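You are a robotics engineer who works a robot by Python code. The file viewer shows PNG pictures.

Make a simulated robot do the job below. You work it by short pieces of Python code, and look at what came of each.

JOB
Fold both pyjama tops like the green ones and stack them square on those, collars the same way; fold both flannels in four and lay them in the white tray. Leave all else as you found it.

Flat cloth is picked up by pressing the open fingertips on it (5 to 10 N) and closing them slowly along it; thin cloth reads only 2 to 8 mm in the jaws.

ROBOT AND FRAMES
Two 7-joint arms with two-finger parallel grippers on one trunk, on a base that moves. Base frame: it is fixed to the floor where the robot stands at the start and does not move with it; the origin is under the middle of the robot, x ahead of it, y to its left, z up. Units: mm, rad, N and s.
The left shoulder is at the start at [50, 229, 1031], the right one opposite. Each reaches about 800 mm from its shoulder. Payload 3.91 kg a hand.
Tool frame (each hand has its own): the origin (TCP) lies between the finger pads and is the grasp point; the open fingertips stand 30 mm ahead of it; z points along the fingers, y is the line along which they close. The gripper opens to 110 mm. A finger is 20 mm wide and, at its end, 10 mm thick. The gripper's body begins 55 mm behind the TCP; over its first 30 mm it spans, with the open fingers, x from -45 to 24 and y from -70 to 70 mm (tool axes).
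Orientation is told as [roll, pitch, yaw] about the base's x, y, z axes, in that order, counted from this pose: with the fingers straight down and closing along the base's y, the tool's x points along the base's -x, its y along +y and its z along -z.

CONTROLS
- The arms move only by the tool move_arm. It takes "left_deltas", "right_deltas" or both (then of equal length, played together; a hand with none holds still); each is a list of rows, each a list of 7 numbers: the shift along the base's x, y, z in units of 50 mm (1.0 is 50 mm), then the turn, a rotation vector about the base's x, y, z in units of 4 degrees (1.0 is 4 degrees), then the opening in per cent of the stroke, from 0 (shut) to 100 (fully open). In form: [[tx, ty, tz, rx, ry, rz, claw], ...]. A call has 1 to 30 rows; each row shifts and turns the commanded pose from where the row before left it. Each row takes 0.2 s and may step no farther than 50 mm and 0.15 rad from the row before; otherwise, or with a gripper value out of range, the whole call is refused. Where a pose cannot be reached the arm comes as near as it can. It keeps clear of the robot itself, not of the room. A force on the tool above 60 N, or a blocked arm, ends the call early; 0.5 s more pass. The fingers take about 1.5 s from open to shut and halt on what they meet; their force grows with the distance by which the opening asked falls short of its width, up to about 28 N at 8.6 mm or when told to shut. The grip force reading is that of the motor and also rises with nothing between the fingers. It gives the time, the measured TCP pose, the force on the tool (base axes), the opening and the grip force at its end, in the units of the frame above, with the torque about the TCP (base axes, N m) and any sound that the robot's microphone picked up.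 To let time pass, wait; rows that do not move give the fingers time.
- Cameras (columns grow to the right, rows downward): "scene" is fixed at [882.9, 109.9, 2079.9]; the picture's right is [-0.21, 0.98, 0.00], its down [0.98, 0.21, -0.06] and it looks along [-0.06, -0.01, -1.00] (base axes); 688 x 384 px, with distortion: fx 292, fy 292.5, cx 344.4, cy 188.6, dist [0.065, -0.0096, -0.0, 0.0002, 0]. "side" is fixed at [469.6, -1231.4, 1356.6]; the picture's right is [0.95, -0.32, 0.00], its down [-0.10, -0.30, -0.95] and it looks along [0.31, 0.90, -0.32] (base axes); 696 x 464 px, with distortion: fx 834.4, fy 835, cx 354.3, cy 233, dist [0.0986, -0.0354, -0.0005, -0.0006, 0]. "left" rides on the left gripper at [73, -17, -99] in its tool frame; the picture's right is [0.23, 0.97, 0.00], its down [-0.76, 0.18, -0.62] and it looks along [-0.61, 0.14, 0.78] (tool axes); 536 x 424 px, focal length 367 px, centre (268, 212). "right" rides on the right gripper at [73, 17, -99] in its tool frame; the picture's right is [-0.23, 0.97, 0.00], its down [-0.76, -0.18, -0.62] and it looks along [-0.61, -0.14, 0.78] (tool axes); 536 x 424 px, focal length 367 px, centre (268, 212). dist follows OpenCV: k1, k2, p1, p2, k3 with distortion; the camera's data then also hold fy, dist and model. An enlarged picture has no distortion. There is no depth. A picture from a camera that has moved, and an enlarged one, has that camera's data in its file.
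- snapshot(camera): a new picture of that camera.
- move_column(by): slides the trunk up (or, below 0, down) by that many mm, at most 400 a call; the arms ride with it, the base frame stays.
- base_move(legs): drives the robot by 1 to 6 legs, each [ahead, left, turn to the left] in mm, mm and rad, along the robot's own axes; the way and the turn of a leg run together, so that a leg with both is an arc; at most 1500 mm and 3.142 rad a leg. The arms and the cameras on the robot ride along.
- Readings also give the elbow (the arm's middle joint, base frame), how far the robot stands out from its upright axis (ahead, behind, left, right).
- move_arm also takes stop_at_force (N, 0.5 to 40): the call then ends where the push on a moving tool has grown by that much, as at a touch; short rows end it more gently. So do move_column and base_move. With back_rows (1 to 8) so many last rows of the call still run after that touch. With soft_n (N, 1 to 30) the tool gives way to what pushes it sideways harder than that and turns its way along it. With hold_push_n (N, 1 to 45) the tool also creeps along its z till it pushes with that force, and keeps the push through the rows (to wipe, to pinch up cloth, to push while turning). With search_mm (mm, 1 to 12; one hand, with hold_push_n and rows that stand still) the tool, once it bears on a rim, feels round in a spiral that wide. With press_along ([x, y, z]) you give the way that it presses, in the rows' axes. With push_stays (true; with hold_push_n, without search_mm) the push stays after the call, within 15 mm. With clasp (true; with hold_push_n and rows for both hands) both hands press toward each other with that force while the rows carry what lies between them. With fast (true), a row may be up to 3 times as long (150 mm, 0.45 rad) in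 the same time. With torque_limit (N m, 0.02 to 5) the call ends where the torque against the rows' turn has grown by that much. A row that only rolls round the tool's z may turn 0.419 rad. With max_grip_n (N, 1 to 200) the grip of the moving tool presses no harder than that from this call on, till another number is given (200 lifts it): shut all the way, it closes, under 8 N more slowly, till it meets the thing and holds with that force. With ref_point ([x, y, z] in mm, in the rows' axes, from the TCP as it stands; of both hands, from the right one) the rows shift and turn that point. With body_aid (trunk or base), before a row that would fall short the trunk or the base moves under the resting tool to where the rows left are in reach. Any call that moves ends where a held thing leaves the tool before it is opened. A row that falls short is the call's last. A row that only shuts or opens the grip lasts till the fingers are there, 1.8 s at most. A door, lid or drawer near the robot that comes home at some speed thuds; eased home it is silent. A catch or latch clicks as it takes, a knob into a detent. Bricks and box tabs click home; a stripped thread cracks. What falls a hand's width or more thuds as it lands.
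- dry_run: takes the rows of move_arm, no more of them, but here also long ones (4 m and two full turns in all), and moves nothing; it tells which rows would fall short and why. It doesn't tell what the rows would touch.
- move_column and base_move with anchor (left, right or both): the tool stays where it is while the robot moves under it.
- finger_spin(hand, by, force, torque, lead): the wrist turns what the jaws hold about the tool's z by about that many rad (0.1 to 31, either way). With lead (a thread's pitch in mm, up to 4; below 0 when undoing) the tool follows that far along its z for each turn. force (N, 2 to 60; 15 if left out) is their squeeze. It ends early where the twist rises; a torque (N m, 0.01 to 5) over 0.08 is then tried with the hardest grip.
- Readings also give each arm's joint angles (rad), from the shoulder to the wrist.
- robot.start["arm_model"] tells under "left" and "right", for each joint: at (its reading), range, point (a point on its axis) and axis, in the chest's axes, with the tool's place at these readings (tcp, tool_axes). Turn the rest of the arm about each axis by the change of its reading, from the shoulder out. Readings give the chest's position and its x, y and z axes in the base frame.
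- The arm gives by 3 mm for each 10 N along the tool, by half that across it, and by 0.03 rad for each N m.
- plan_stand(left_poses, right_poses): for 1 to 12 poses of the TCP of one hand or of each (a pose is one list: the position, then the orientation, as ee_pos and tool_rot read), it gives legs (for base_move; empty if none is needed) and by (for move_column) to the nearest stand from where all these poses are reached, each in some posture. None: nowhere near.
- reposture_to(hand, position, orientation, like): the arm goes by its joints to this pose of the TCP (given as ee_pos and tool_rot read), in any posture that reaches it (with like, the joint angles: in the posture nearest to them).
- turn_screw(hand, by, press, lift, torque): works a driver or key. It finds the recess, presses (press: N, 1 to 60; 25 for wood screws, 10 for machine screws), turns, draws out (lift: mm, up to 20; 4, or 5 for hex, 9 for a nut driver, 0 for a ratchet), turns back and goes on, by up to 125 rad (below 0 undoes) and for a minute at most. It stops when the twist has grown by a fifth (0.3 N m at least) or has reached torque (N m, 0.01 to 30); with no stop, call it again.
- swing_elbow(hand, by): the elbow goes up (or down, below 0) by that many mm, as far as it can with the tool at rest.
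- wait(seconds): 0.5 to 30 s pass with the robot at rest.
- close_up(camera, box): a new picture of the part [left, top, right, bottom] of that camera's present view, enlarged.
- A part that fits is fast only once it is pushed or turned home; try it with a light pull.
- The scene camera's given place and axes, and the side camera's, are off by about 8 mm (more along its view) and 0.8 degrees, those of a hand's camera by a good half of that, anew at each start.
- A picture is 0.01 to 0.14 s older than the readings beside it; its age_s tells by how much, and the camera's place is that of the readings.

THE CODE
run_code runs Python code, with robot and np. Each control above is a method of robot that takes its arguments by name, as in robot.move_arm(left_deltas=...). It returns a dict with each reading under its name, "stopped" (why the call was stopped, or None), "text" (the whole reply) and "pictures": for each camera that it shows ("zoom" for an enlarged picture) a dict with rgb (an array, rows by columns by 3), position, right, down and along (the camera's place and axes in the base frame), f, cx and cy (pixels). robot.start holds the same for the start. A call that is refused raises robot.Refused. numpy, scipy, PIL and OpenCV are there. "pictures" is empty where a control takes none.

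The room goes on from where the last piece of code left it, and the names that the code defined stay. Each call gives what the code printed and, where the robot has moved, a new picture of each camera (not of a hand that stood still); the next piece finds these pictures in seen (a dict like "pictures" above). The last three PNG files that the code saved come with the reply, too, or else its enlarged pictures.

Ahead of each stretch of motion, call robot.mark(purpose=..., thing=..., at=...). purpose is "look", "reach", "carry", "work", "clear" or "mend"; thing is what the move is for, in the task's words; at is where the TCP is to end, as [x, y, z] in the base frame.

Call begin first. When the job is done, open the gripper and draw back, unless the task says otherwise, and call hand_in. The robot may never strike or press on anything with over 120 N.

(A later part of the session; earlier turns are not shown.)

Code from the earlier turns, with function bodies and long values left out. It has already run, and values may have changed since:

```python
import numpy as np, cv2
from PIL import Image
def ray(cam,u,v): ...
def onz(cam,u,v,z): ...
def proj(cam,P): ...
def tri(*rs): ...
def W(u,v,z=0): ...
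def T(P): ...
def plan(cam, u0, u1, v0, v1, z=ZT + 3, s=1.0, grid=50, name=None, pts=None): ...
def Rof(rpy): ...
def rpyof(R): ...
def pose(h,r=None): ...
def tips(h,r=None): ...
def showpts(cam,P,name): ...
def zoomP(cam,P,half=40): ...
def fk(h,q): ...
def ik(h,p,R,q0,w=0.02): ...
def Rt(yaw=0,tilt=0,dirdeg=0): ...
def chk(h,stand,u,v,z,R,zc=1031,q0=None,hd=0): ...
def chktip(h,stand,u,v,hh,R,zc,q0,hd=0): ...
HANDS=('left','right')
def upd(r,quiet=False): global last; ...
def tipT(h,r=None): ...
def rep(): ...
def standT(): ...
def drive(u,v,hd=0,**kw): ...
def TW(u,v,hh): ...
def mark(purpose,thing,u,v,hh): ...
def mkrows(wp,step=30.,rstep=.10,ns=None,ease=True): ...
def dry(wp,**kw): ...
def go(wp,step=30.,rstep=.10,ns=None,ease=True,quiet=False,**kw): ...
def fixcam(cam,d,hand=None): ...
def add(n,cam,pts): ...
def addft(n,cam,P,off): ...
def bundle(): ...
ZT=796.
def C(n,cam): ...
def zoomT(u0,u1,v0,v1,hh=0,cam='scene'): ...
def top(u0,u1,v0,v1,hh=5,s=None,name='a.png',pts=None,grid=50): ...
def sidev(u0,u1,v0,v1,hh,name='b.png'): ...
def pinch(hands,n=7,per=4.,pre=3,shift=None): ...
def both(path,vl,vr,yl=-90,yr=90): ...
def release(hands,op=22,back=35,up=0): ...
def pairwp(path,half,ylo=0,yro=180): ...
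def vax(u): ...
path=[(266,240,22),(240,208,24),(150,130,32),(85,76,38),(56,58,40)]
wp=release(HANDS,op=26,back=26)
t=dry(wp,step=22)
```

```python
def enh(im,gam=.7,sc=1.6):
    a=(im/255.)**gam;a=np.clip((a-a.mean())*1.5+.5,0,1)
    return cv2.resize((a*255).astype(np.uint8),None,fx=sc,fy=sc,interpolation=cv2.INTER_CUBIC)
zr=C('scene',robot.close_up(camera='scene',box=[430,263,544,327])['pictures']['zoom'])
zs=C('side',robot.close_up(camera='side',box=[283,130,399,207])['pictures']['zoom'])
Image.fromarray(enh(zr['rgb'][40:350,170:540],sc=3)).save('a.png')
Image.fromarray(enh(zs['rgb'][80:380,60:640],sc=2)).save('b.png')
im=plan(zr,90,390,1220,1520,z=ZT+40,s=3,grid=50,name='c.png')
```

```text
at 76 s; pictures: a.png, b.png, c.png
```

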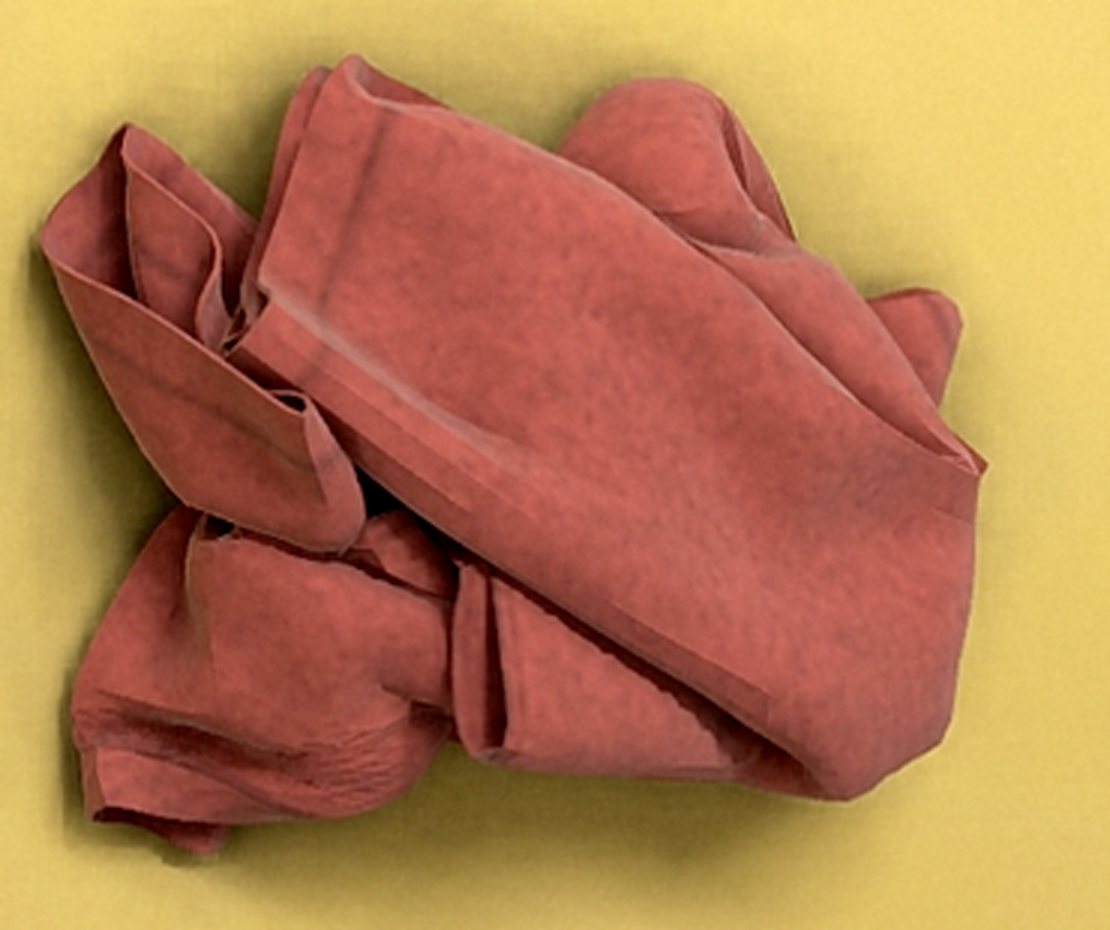

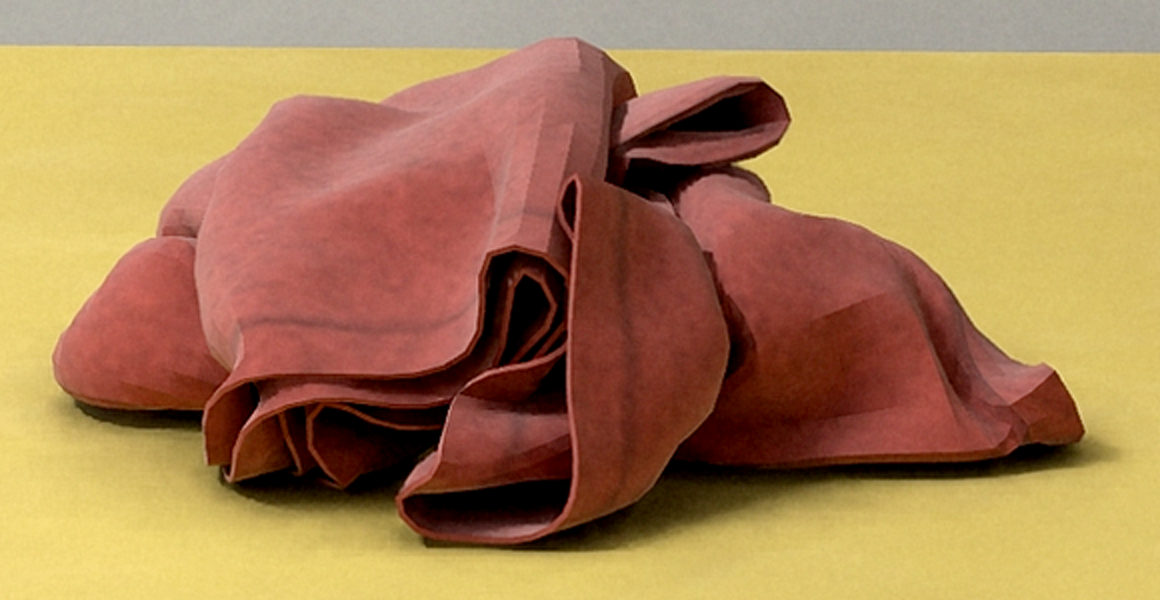

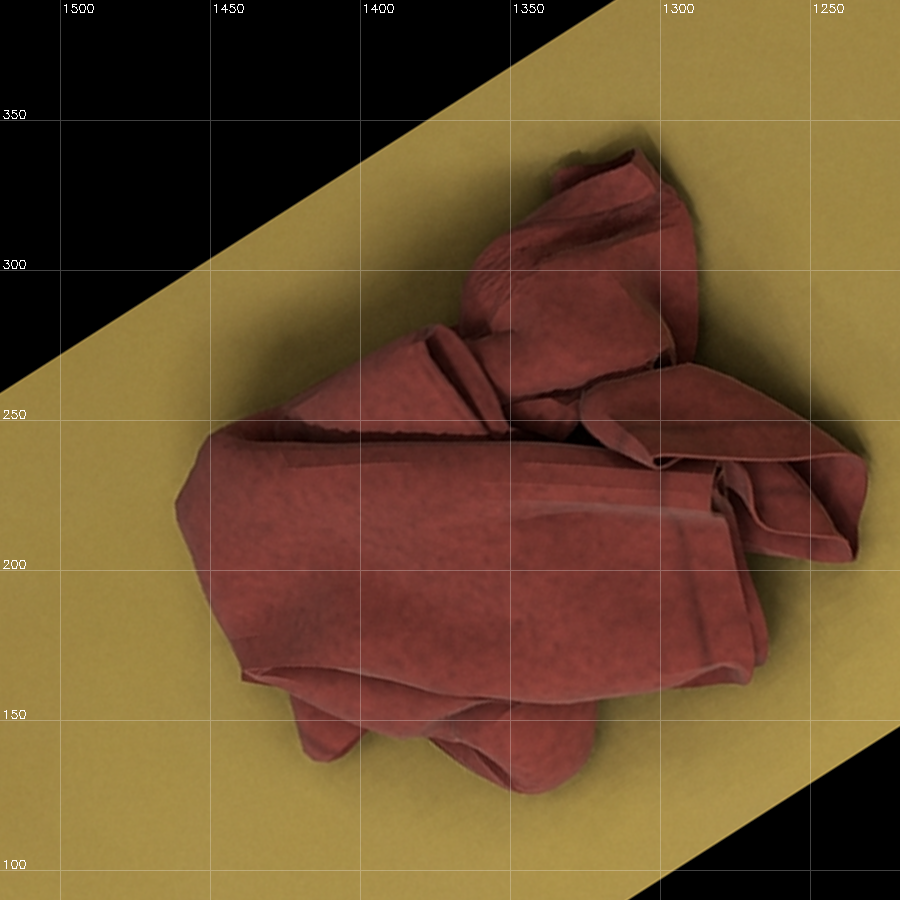

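```python
mark('reach','red pyjama top',170,1270,160)
drive(-230,1280)
def hz(h,box,name,sc=1.5):
    z=C(h,robot.close_up(camera=h,box=box)['pictures']['zoom']);Image.fromarray(enh(z['rgb'],sc=sc)).save(name);return z
```

```text
t 82.6 stopped: None | base [-231.8  1287.51    0.32]
  left tip [ 156.8 1373.1  159.3] z [ 0.14  0.   -0.99] y [0.99 0.   0.14] w 51.1 g 0.1 F [ 0.2  0.2 -0.1] q [ 1.79  0.58 -1.56  2.07  1.65 -1.59 -0.08]
  right tip [ 158.1 1181.4  159.9] z [ 0.14  0.   -0.99] y [-0.99 -0.   -0.14] w 48.6 g 0.0 F [-0.1  0.4 -0.4] q [ 1.75  0.65 -1.52  2.1   1.63 -1.62 -0.12]
at 83 s; pictures: scene, right, left, side
```

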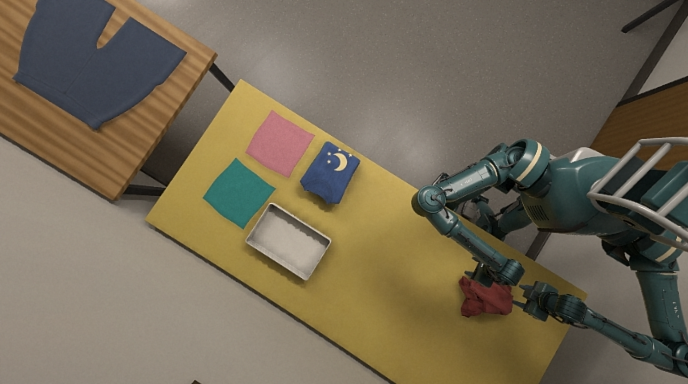

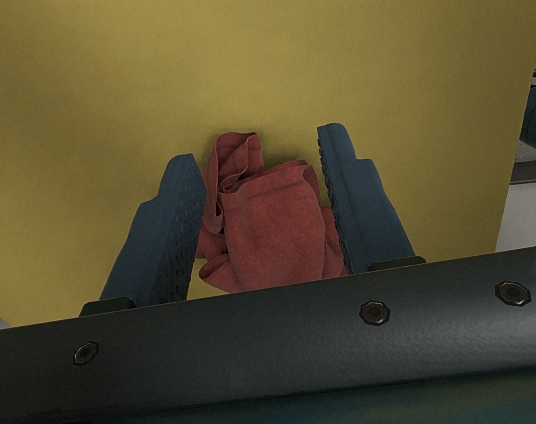

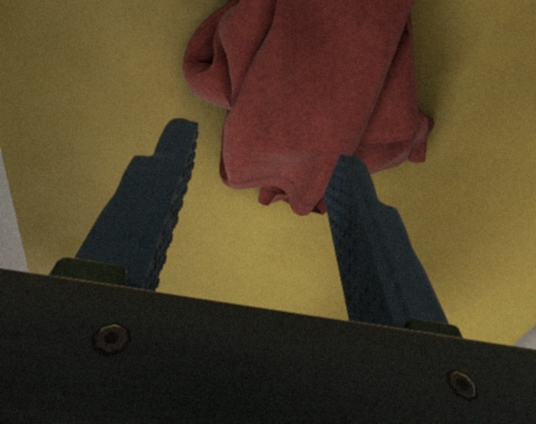

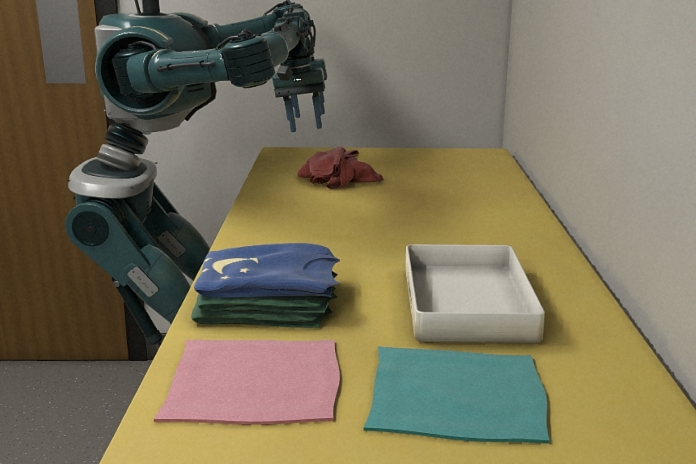

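```python
P2=dict(seen)
zr1=hz('right',[175,115,335,242],'a.png',2)
zr2=hz('right',[190,120,285,195],'b.png',2)
zl1=hz('left',[170,0,450,222],'c.png',2)
```

```text
at 83 s; pictures: a.png, b.png, c.png
```

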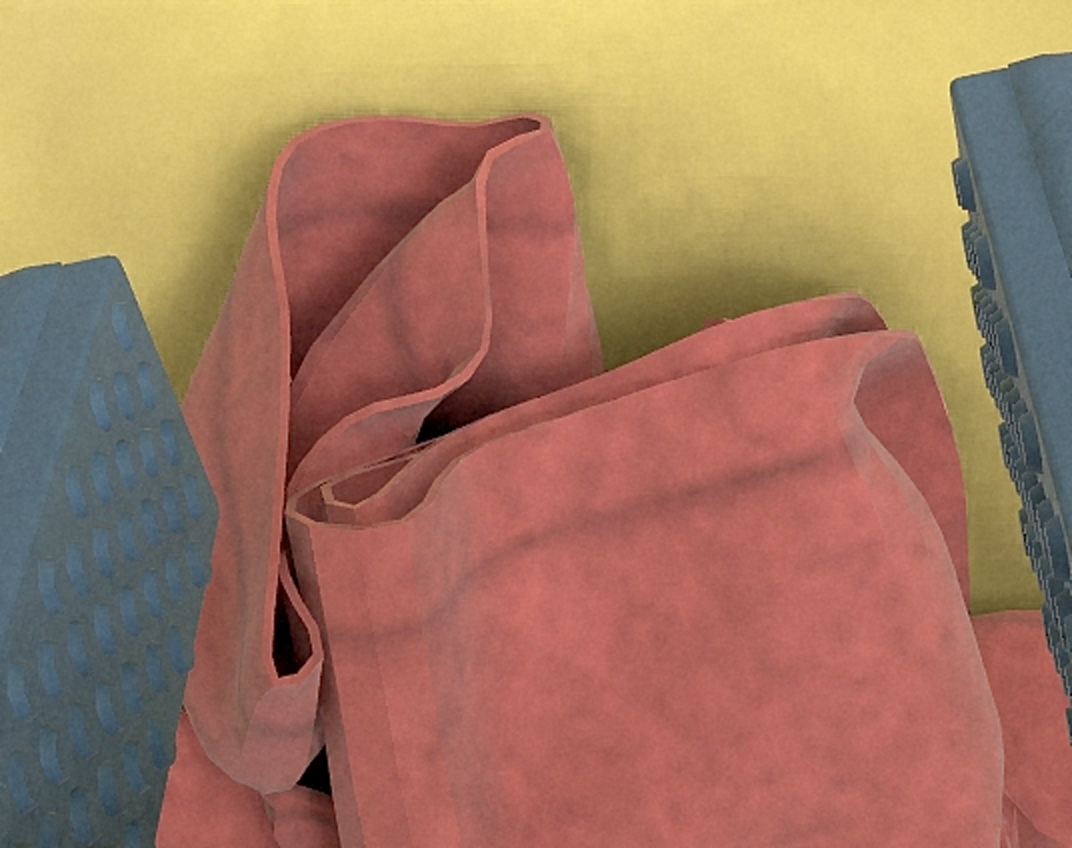

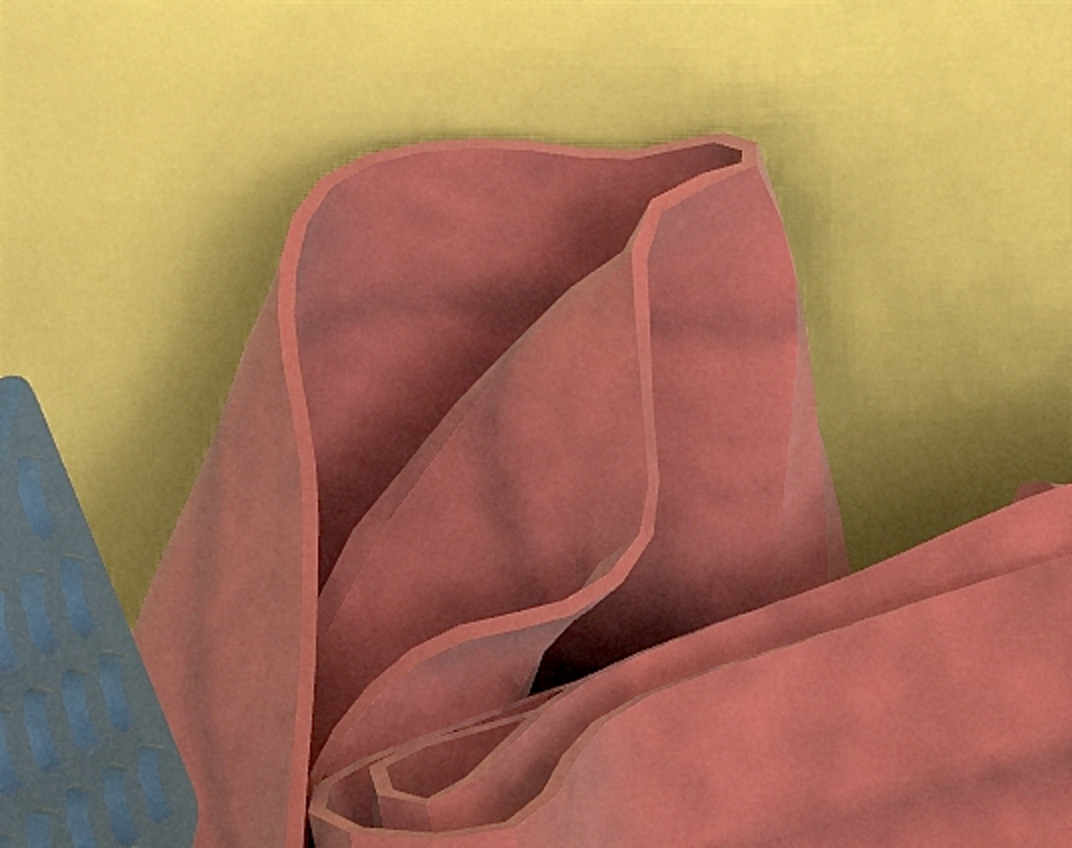

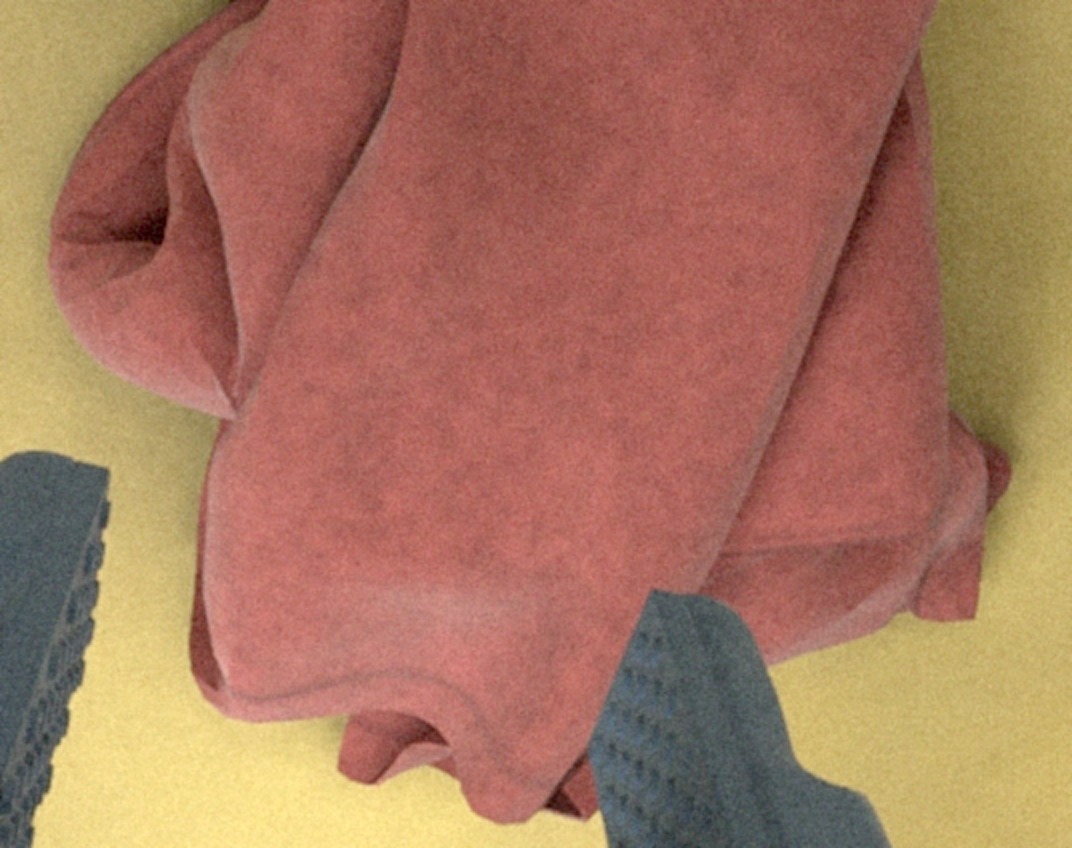

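```python
def t3(r=None,s=None,o=None):
    rs=[]
    if r: rs.append(ray(zr1,r[0]/2,r[1]/2))
    if s: rs.append(ray(zs,s[0]/2+60,s[1]/2+80))
    if o: rs.append(ray(zr,o[0]/3+170,o[1]/3+40))
    p,e=tri(*rs);q=T(p);q[2]-=ZT;return q,np.round(e,1)
print('c1',*t3((548,122),(399,502),(125,125)))
print('farbend',*t3((290,150),(562,530),(45,238)))
print('c2',*t3((292,680),(572,178),(300,397)))
print('b1',*t3((487,160),(440,450),(126,160)))
print('b2',*t3((482,360),(470,382),(218,250)))
print('hem near',*t3((915,338),(208,405),(352,58)))
print('hem ridge',*t3((420,505),(490,255),(262,280)))
```

```text
c1 [ 201.82 1247.82   11.6 ] [1.7 0.6 1.6]
farbend [ 235.8  1247.77    7.05] [0.9 0.8 0.2]
c2 [ 234.69 1286.1    70.54] [1.4 1.3 1. ]
b1 [ 208.99 1247.08   22.31] [3.  1.7 1.4]
b2 [ 214.68 1271.64   30.03] [3.1 1.4 1.9]
hem near [ 160.09 1279.22   23.17] [3.  1.  2.2]
hem ridge [ 217.43 1272.08   57.22] [2.  2.3 0.8]
at 83 s; pictures: none, as the robot has not moved
```

```python
mark('reach','red pyjama top',202,1256,0)
wp={'right':[(195,1235,95,Rt(90,2),38),(202,1254,38,Rt(90),36)],
    'left':[(190,1480,160,Rt(-90,10,-90),60),(215,1560,160,Rt(-90,25,-90),60)]}
t=dry(wp,step=35)
if 'every row is in reach' in t:
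    go(wp,step=35)
    sidev(120,330,1230,1300,100);
```

```text
7 rows: every row is in reach
t 84.5 stopped: None | base [-231.74 1287.64    0.32]
  left tip [ 214.9 1560.4  159.7] z [ 0.   -0.42 -0.91] y [1. 0. 0.] w 60.6 g 0.1 F [ 0.1 -0.1  0. ] q [ 1.6   1.18 -1.44  1.75  1.97 -1.48 -0.99]
  right tip [ 201.8 1254.4   38.2] z [-0. -0. -1.] y [-1. -0.  0.] w 35.3 g 0.0 F [0.2 0.2 0.1] q [ 1.5   0.36 -1.64  1.7   1.5  -1.48 -0.22]
  > left joints allow a turn about the tool's z of: [1.92, -4.014]
  > right joints allow a turn about the tool's z of: [3.142, -2.793]
at 85 s; pictures: scene, right, left, side, b.png
```

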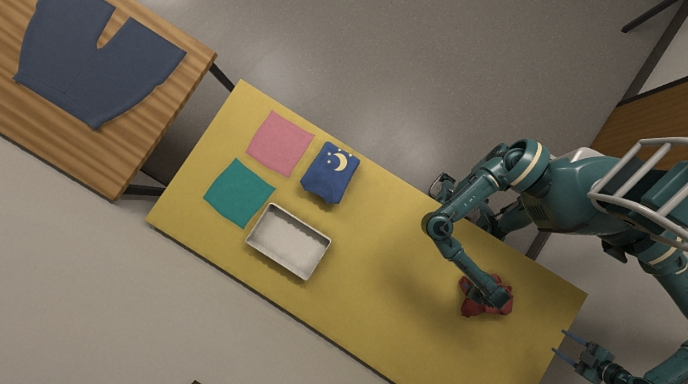

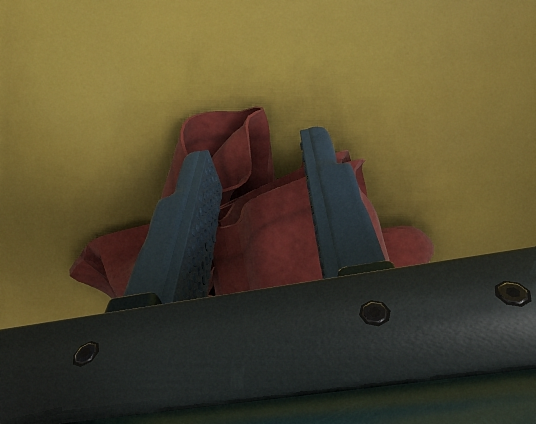

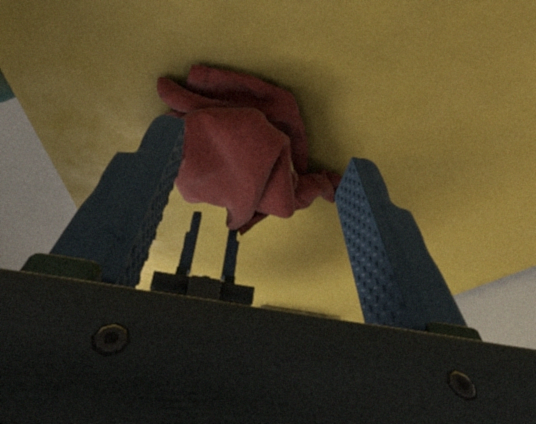

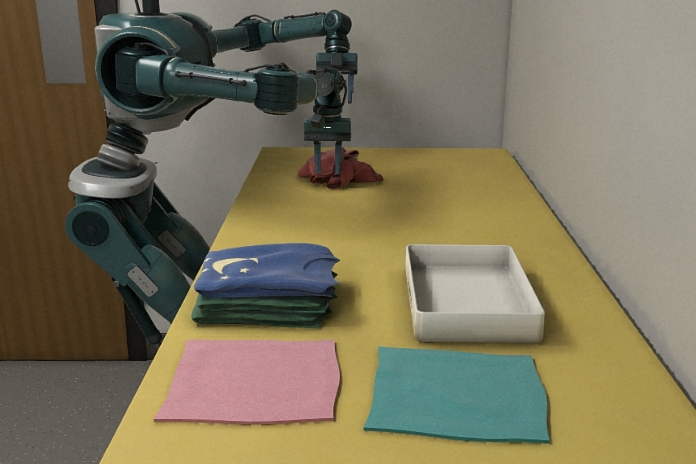

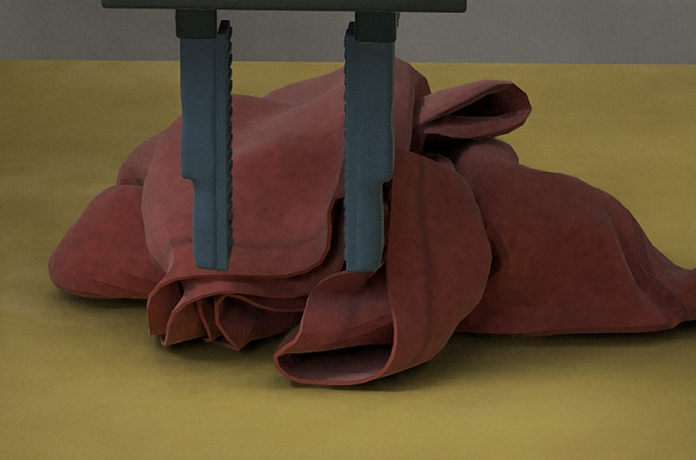

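```python
r=go({'right':[(202,1256,3,None,36)]},step=6,ease=False,stop_at_force=5)
sidev(120,330,1230,1300,100,name='a.png')
if tipT('right')[2]<8:
    pinch(['right'],n=6,per=5.5,pre=1)
    sidev(120,330,1230,1300,100);
```

```text
t 86.5 stopped: None | base [-231.74 1287.64    0.32]
  left tip [ 214.9 1560.4  160.1] z [ 0.   -0.42 -0.91] y [1. 0. 0.] w 60.6 g 0.0 F [ 0.4 -0.1  0. ] q [ 1.6   1.18 -1.44  1.75  1.97 -1.48 -0.99]
  right tip [ 202.1 1255.6    3.7] z [-0.  0. -1.] y [-1. -0.  0.] w 35.1 g 0.0 F [ 0.1 -0.4  2.5] q [ 1.46  0.35 -1.7   1.68  1.45 -1.42 -0.23]
  > right joints allow a turn about the tool's z of: [3.491, -2.793]
t 93.8 stopped: None | base [-231.74 1287.64    0.32]
  left tip [ 214.7 1560.4  160.2] z [ 0.   -0.42 -0.91] y [1. 0. 0.] w 60.6 g 0.0 F [ 0.2  0.2 -0.1] q [ 1.6   1.18 -1.44  1.75  1.97 -1.48 -0.99]
  right tip [ 203.  1255.6    3.5] z [ 0. -0. -1.] y [-1.  0. -0.] w 5.1 g 3.3 F [0.9 0.5 5.8] q [ 1.46  0.35 -1.7   1.68  1.44 -1.42 -0.22]
  > right joints allow a turn about the tool's z of: [3.491, -2.793]
at 94 s; pictures: scene, right, side, a.png, b.png
```

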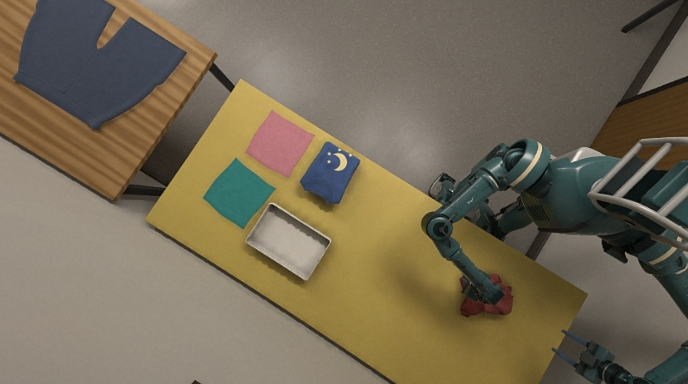

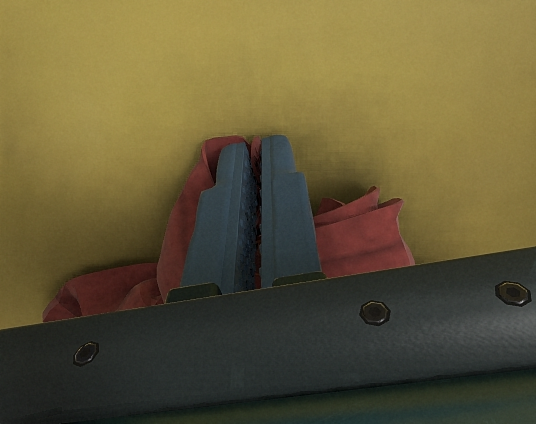

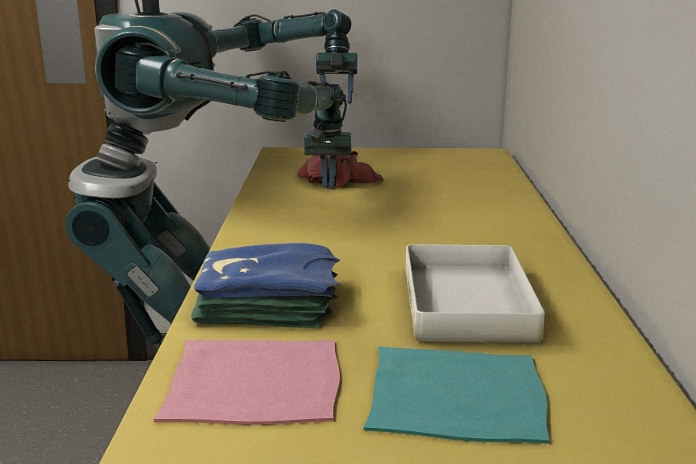

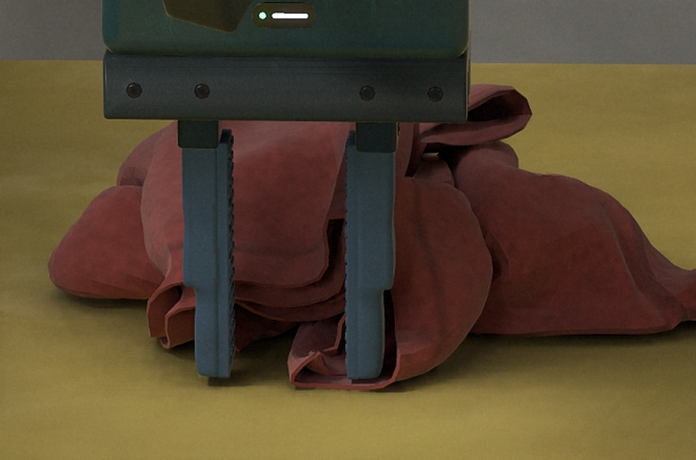

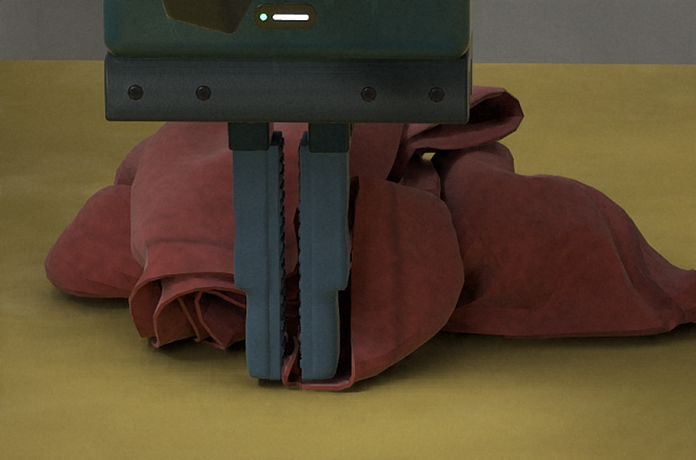

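```python
mark('work','red pyjama top',230,1260,590)
upd(robot.move_column(by=140),True)
wp={'right':[(215,1270,300,Rt(90,15,60),None),(228,1280,460,Rt(90,35,60),None),(235,1280,595,Rt(90,52,60),None)]}
t=dry(wp,step=35)
if 'every row is in reach' in t:
    go(wp,step=35)
    sidev(60,420,1200,1350,440);
    s=robot.snapshot(camera='left');Image.fromarray(enh(s['pictures']['left']['rgb'],sc=1.5)).save('a.png')
```

```text
15 rows: every row is in reach
t 99.5 stopped: None | base [-231.74 1287.64    0.32]
  left tip [ 215.1 1560.3  300.1] z [ 0.   -0.42 -0.91] y [1. 0. 0.] w 60.6 g 0.0 F [ 0.1 -0.1  0. ] q [ 1.61  1.18 -1.46  1.75  1.98 -1.48 -0.99]
  right tip [ 234.5 1280.1  596.7] z [ 0.39  0.68 -0.62] y [-0.9   0.16 -0.39] w 2.9 g 28.2 F [ 1.1  1.6 -1.8] q [ 1.91  0.57 -1.04  1.66  1.78 -1.34 -0.3 ]
  > right joints allow a turn about the tool's z of: [3.316, -2.618]
at 100 s; pictures: scene, right, left, side, b.png, a.png
```

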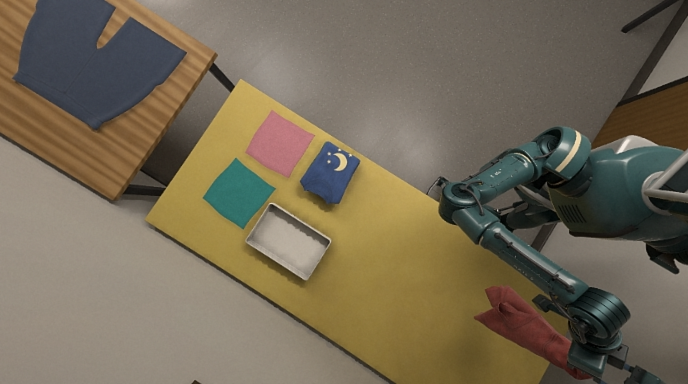

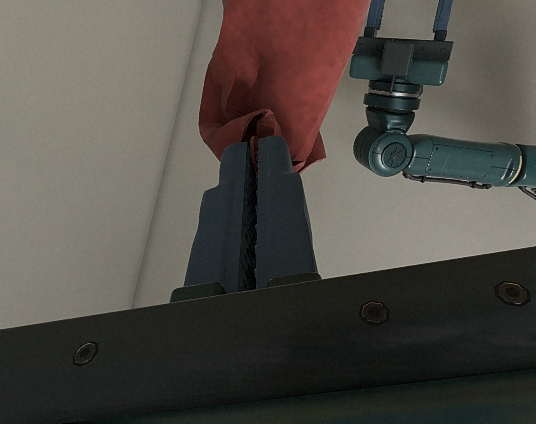

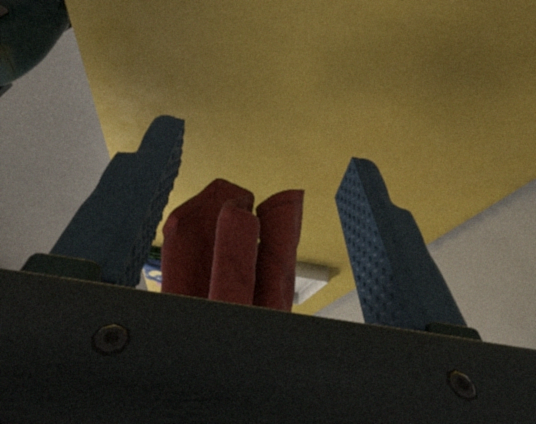

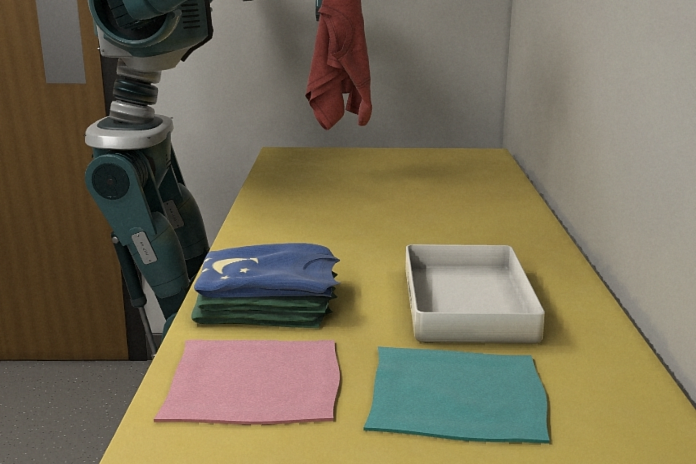

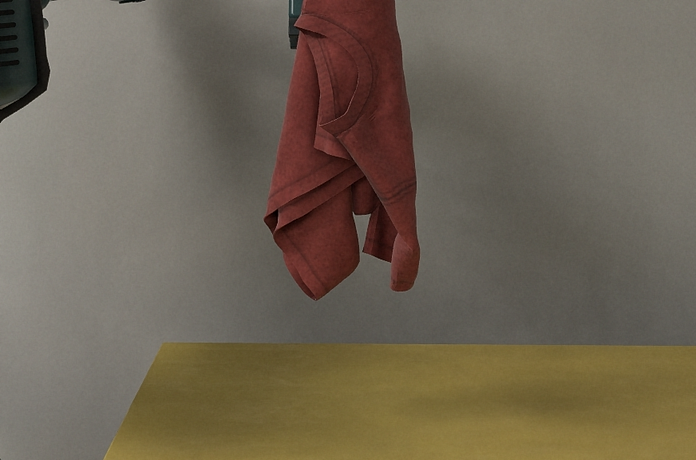

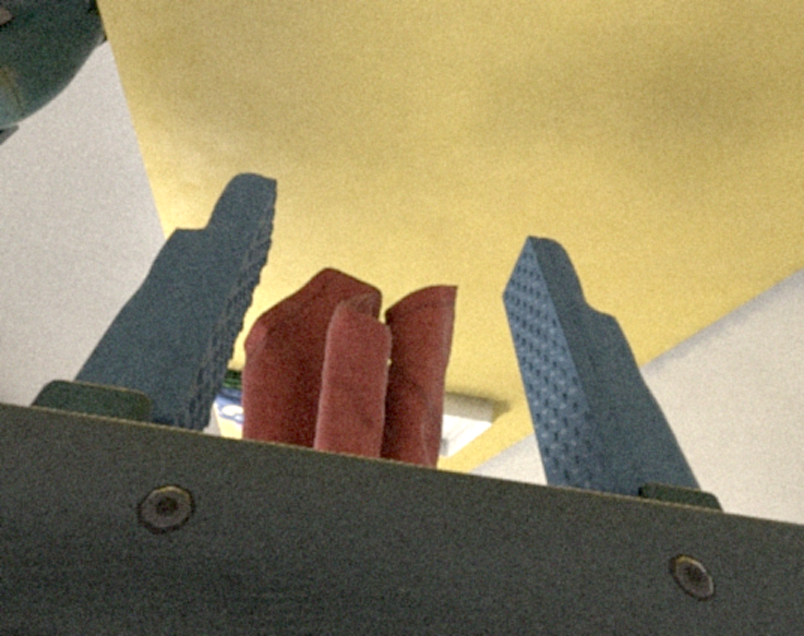

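```python
zs=C('side',robot.close_up(camera='side',box=[240,0,440,135])['pictures']['zoom']);Image.fromarray(enh(zs['rgb'][:,180:520],sc=2.4)).save('a.png')
zr=C('scene',robot.close_up(camera='scene',box=[450,275,645,384])['pictures']['zoom']);Image.fromarray(enh(zr['rgb'],sc=1.8)).save('b.png')
zl=hz('left',[140,160,330,320],'c.png',1.6)
```

```text
at 104 s; pictures: a.png, b.png, c.png
```

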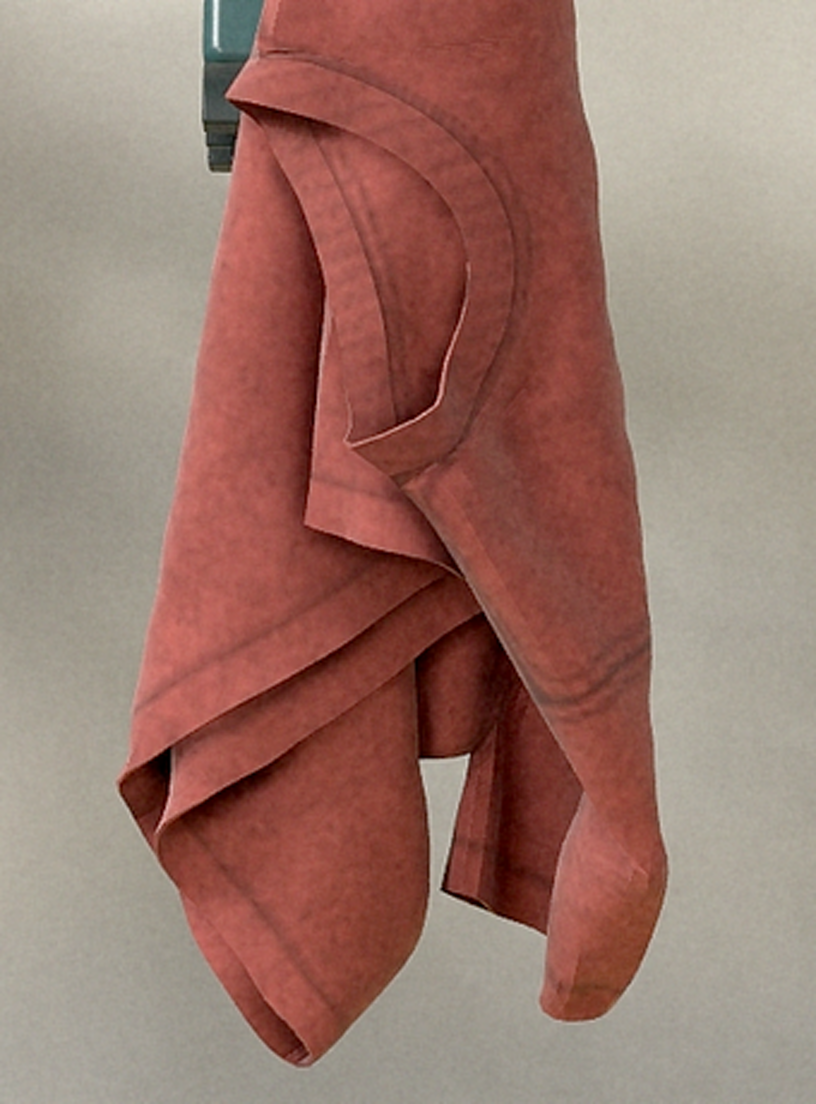

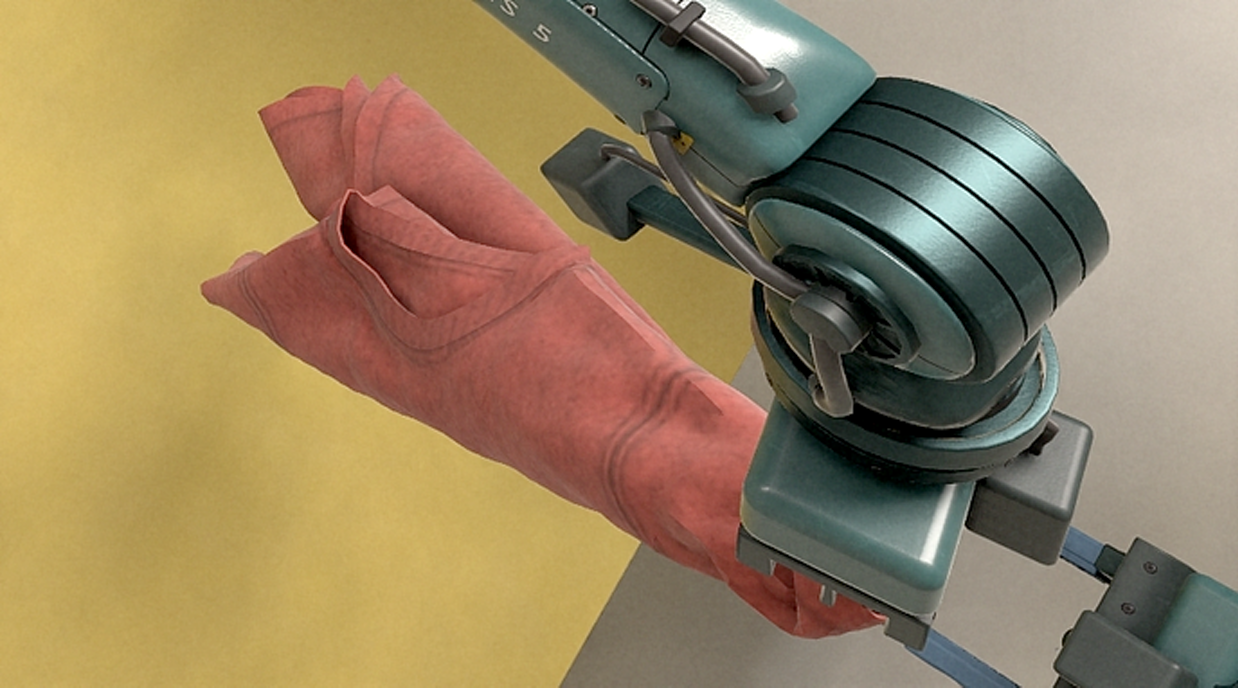

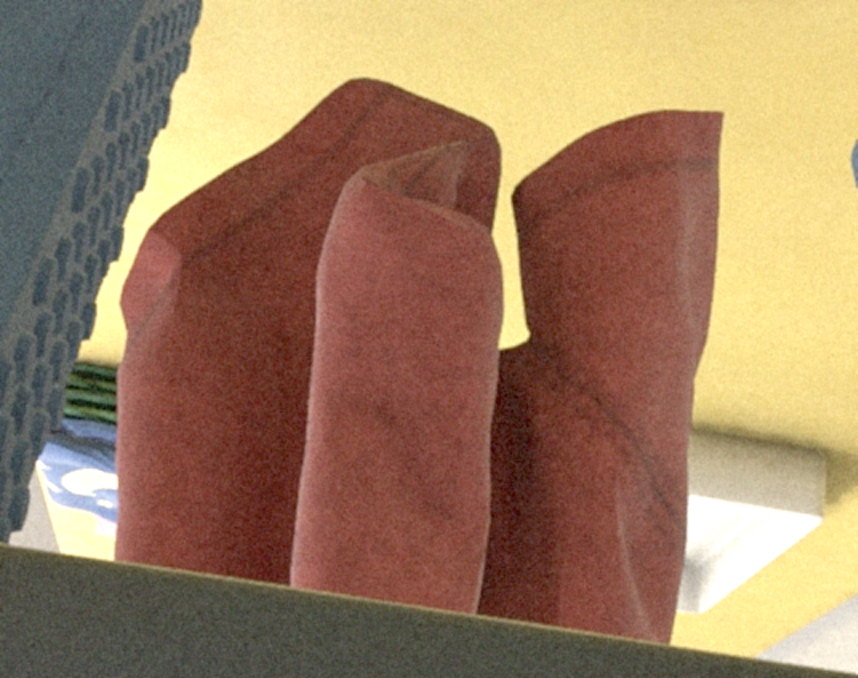

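```python
def t2(s,o):
    p,e=tri(ray(zs,s[0]/2.4+180,s[1]/2.4),ray(zr,o[0]/1.8,o[1]/1.8));q=T(p);q[2]-=ZT;return q,np.round(e,1)
for k,(s,o) in {"A'":((305,525),(386,185)),'tip2':((349,442),(347,192)),'tip1':((228,98),(590,252)),'wing':((120,780),(393,75)),'wing2':((158,850),(357,75)),"B'":((305,1065),(260,110)),'scoop':((468,290),(412,320)),'slvB':((665,865),(203,290))}.items(): print(k,*t2(s,o))
zr2=C('scene',robot.close_up(camera='scene',box=[465,280,579,344])['pictures']['zoom']);Image.fromarray(enh(zr2['rgb'][:, :500],sc=2.4)).save('b.png')
zs2=C('side',robot.close_up(camera='side',box=[282,20,398,97])['pictures']['zoom']);Image.fromarray(enh(zs2['rgb'][:,100:600],sc=2.)).save('a.png')
```

```text
A' [ 207.49 1268.02  299.61] [0.1 0.1]
tip2 [ 221.35 1237.33  326.58] [0.1 0.1]
tip1 [ 186.14 1288.11  415.95] [0.8 0.8]
wing [ 152.62 1287.58  223.31] [0.5 0.5]
wing2 [ 162.87 1282.02  203.94] [0.5 0.5]
B' [ 206.17 1279.6   141.32] [0.2 0.2]
scoop [ 254.72 1269.82  365.22] [1.1 1.1]
slvB [ 309.7  1270.58  202.62] [1.2 1.2]
at 104 s; pictures: b.png, a.png
```

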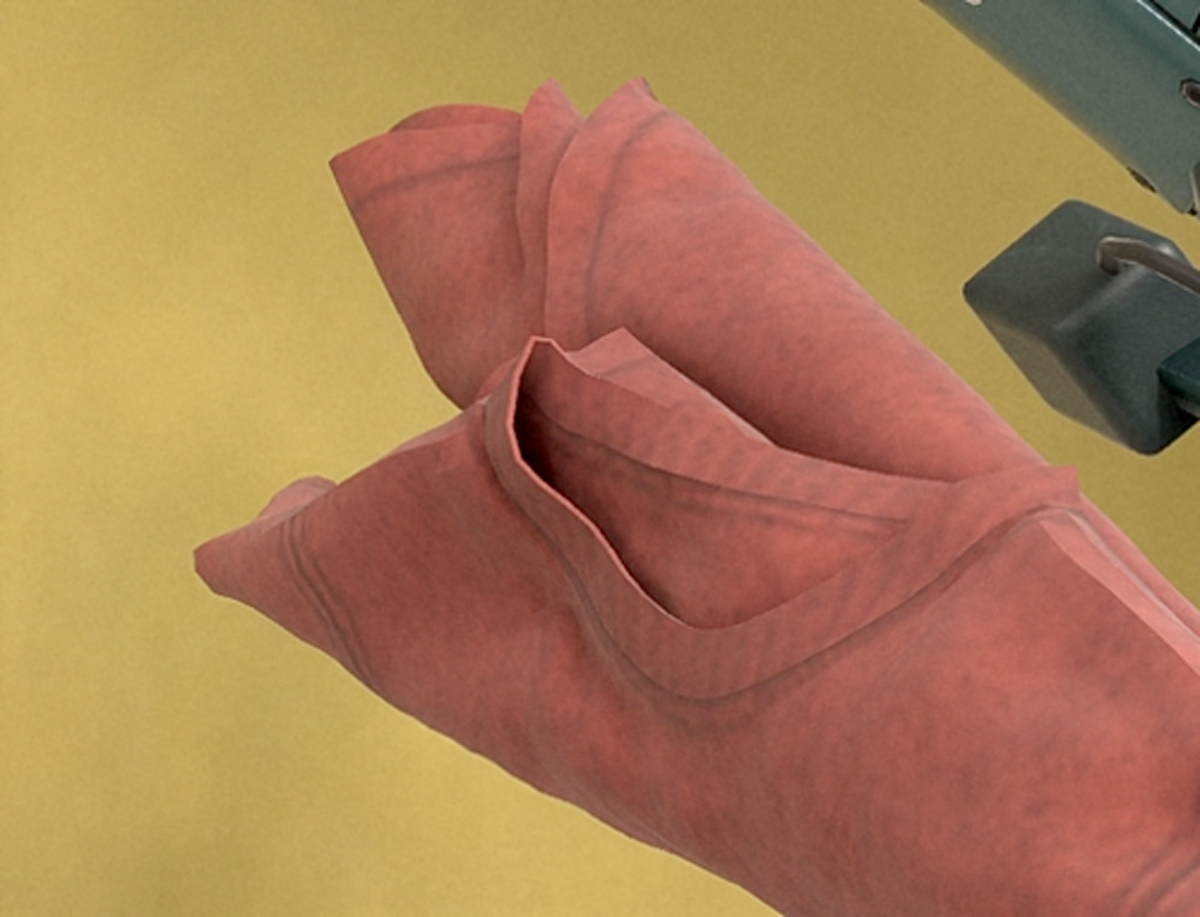

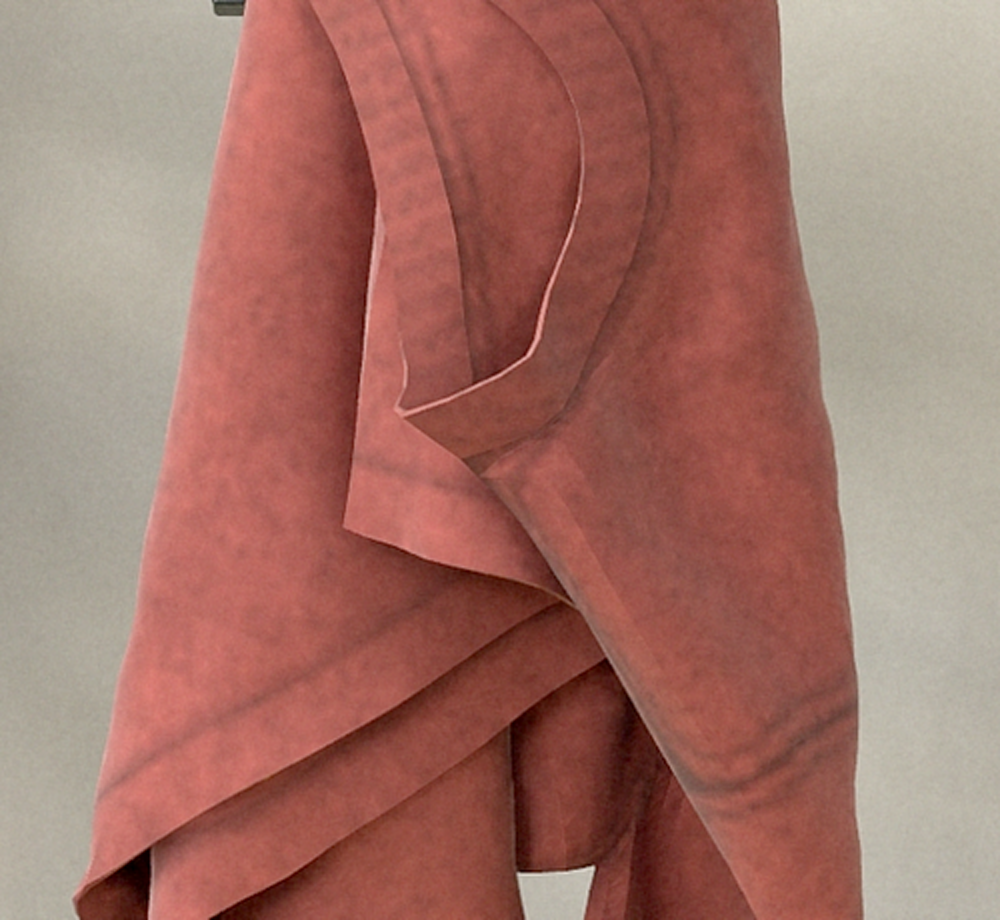

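```python
mark('reach','red pyjama top',362,1268,215)
wp={'right':[(285,1280,570,None,None),(350,1280,528,None,None),(385,1280,507,None,None)],
    'left':[(200,1470,280,Rt(-60,35,-45),50),(215,1340,250,Rt(-20,60,-10),40),(275,1268,238,Rt(0,75,0),32)]}
t=dry(wp,step=30,rstep=.12)
if 'every row is in reach' in t:
    go(wp,step=30,rstep=.12)
    upd(robot.wait(seconds=1.5),True)
    zs=sidev(200,480,1250,1300,380,name='a.png')
    zr=zoomT(250,460,1230,1330,hh=330);Image.fromarray(enh(zr['rgb'],sc=1.5)).save('b.png')
```

```text
16 rows: every row is in reach
t 107.3 stopped: None | base [-231.74 1287.64    0.43]
  left tip [ 274.3 1268.2  238. ] z [ 0.97  0.   -0.26] y [-0.  1.  0.] w 31.5 g 0.2 F [ 0.1 -0.2 -0.1] q [ 1.11  0.22 -1.66  1.94 -0.22 -1.73  1.62]
  right tip [ 385.8 1280.2  506.6] z [ 0.4   0.68 -0.61] y [-0.9   0.16 -0.4 ] w 2.9 g 28.1 F [ 1.2  1.4 -1.5] q [ 1.7   0.42 -1.12  1.23  1.7  -1.2  -0.73]
  > left joints allow a turn about the tool's z of: [3.84, -2.094]
  > right joints allow a turn about the tool's z of: [4.189, -2.269]
at 109 s; pictures: scene, right, left, side, a.png, b.png
```

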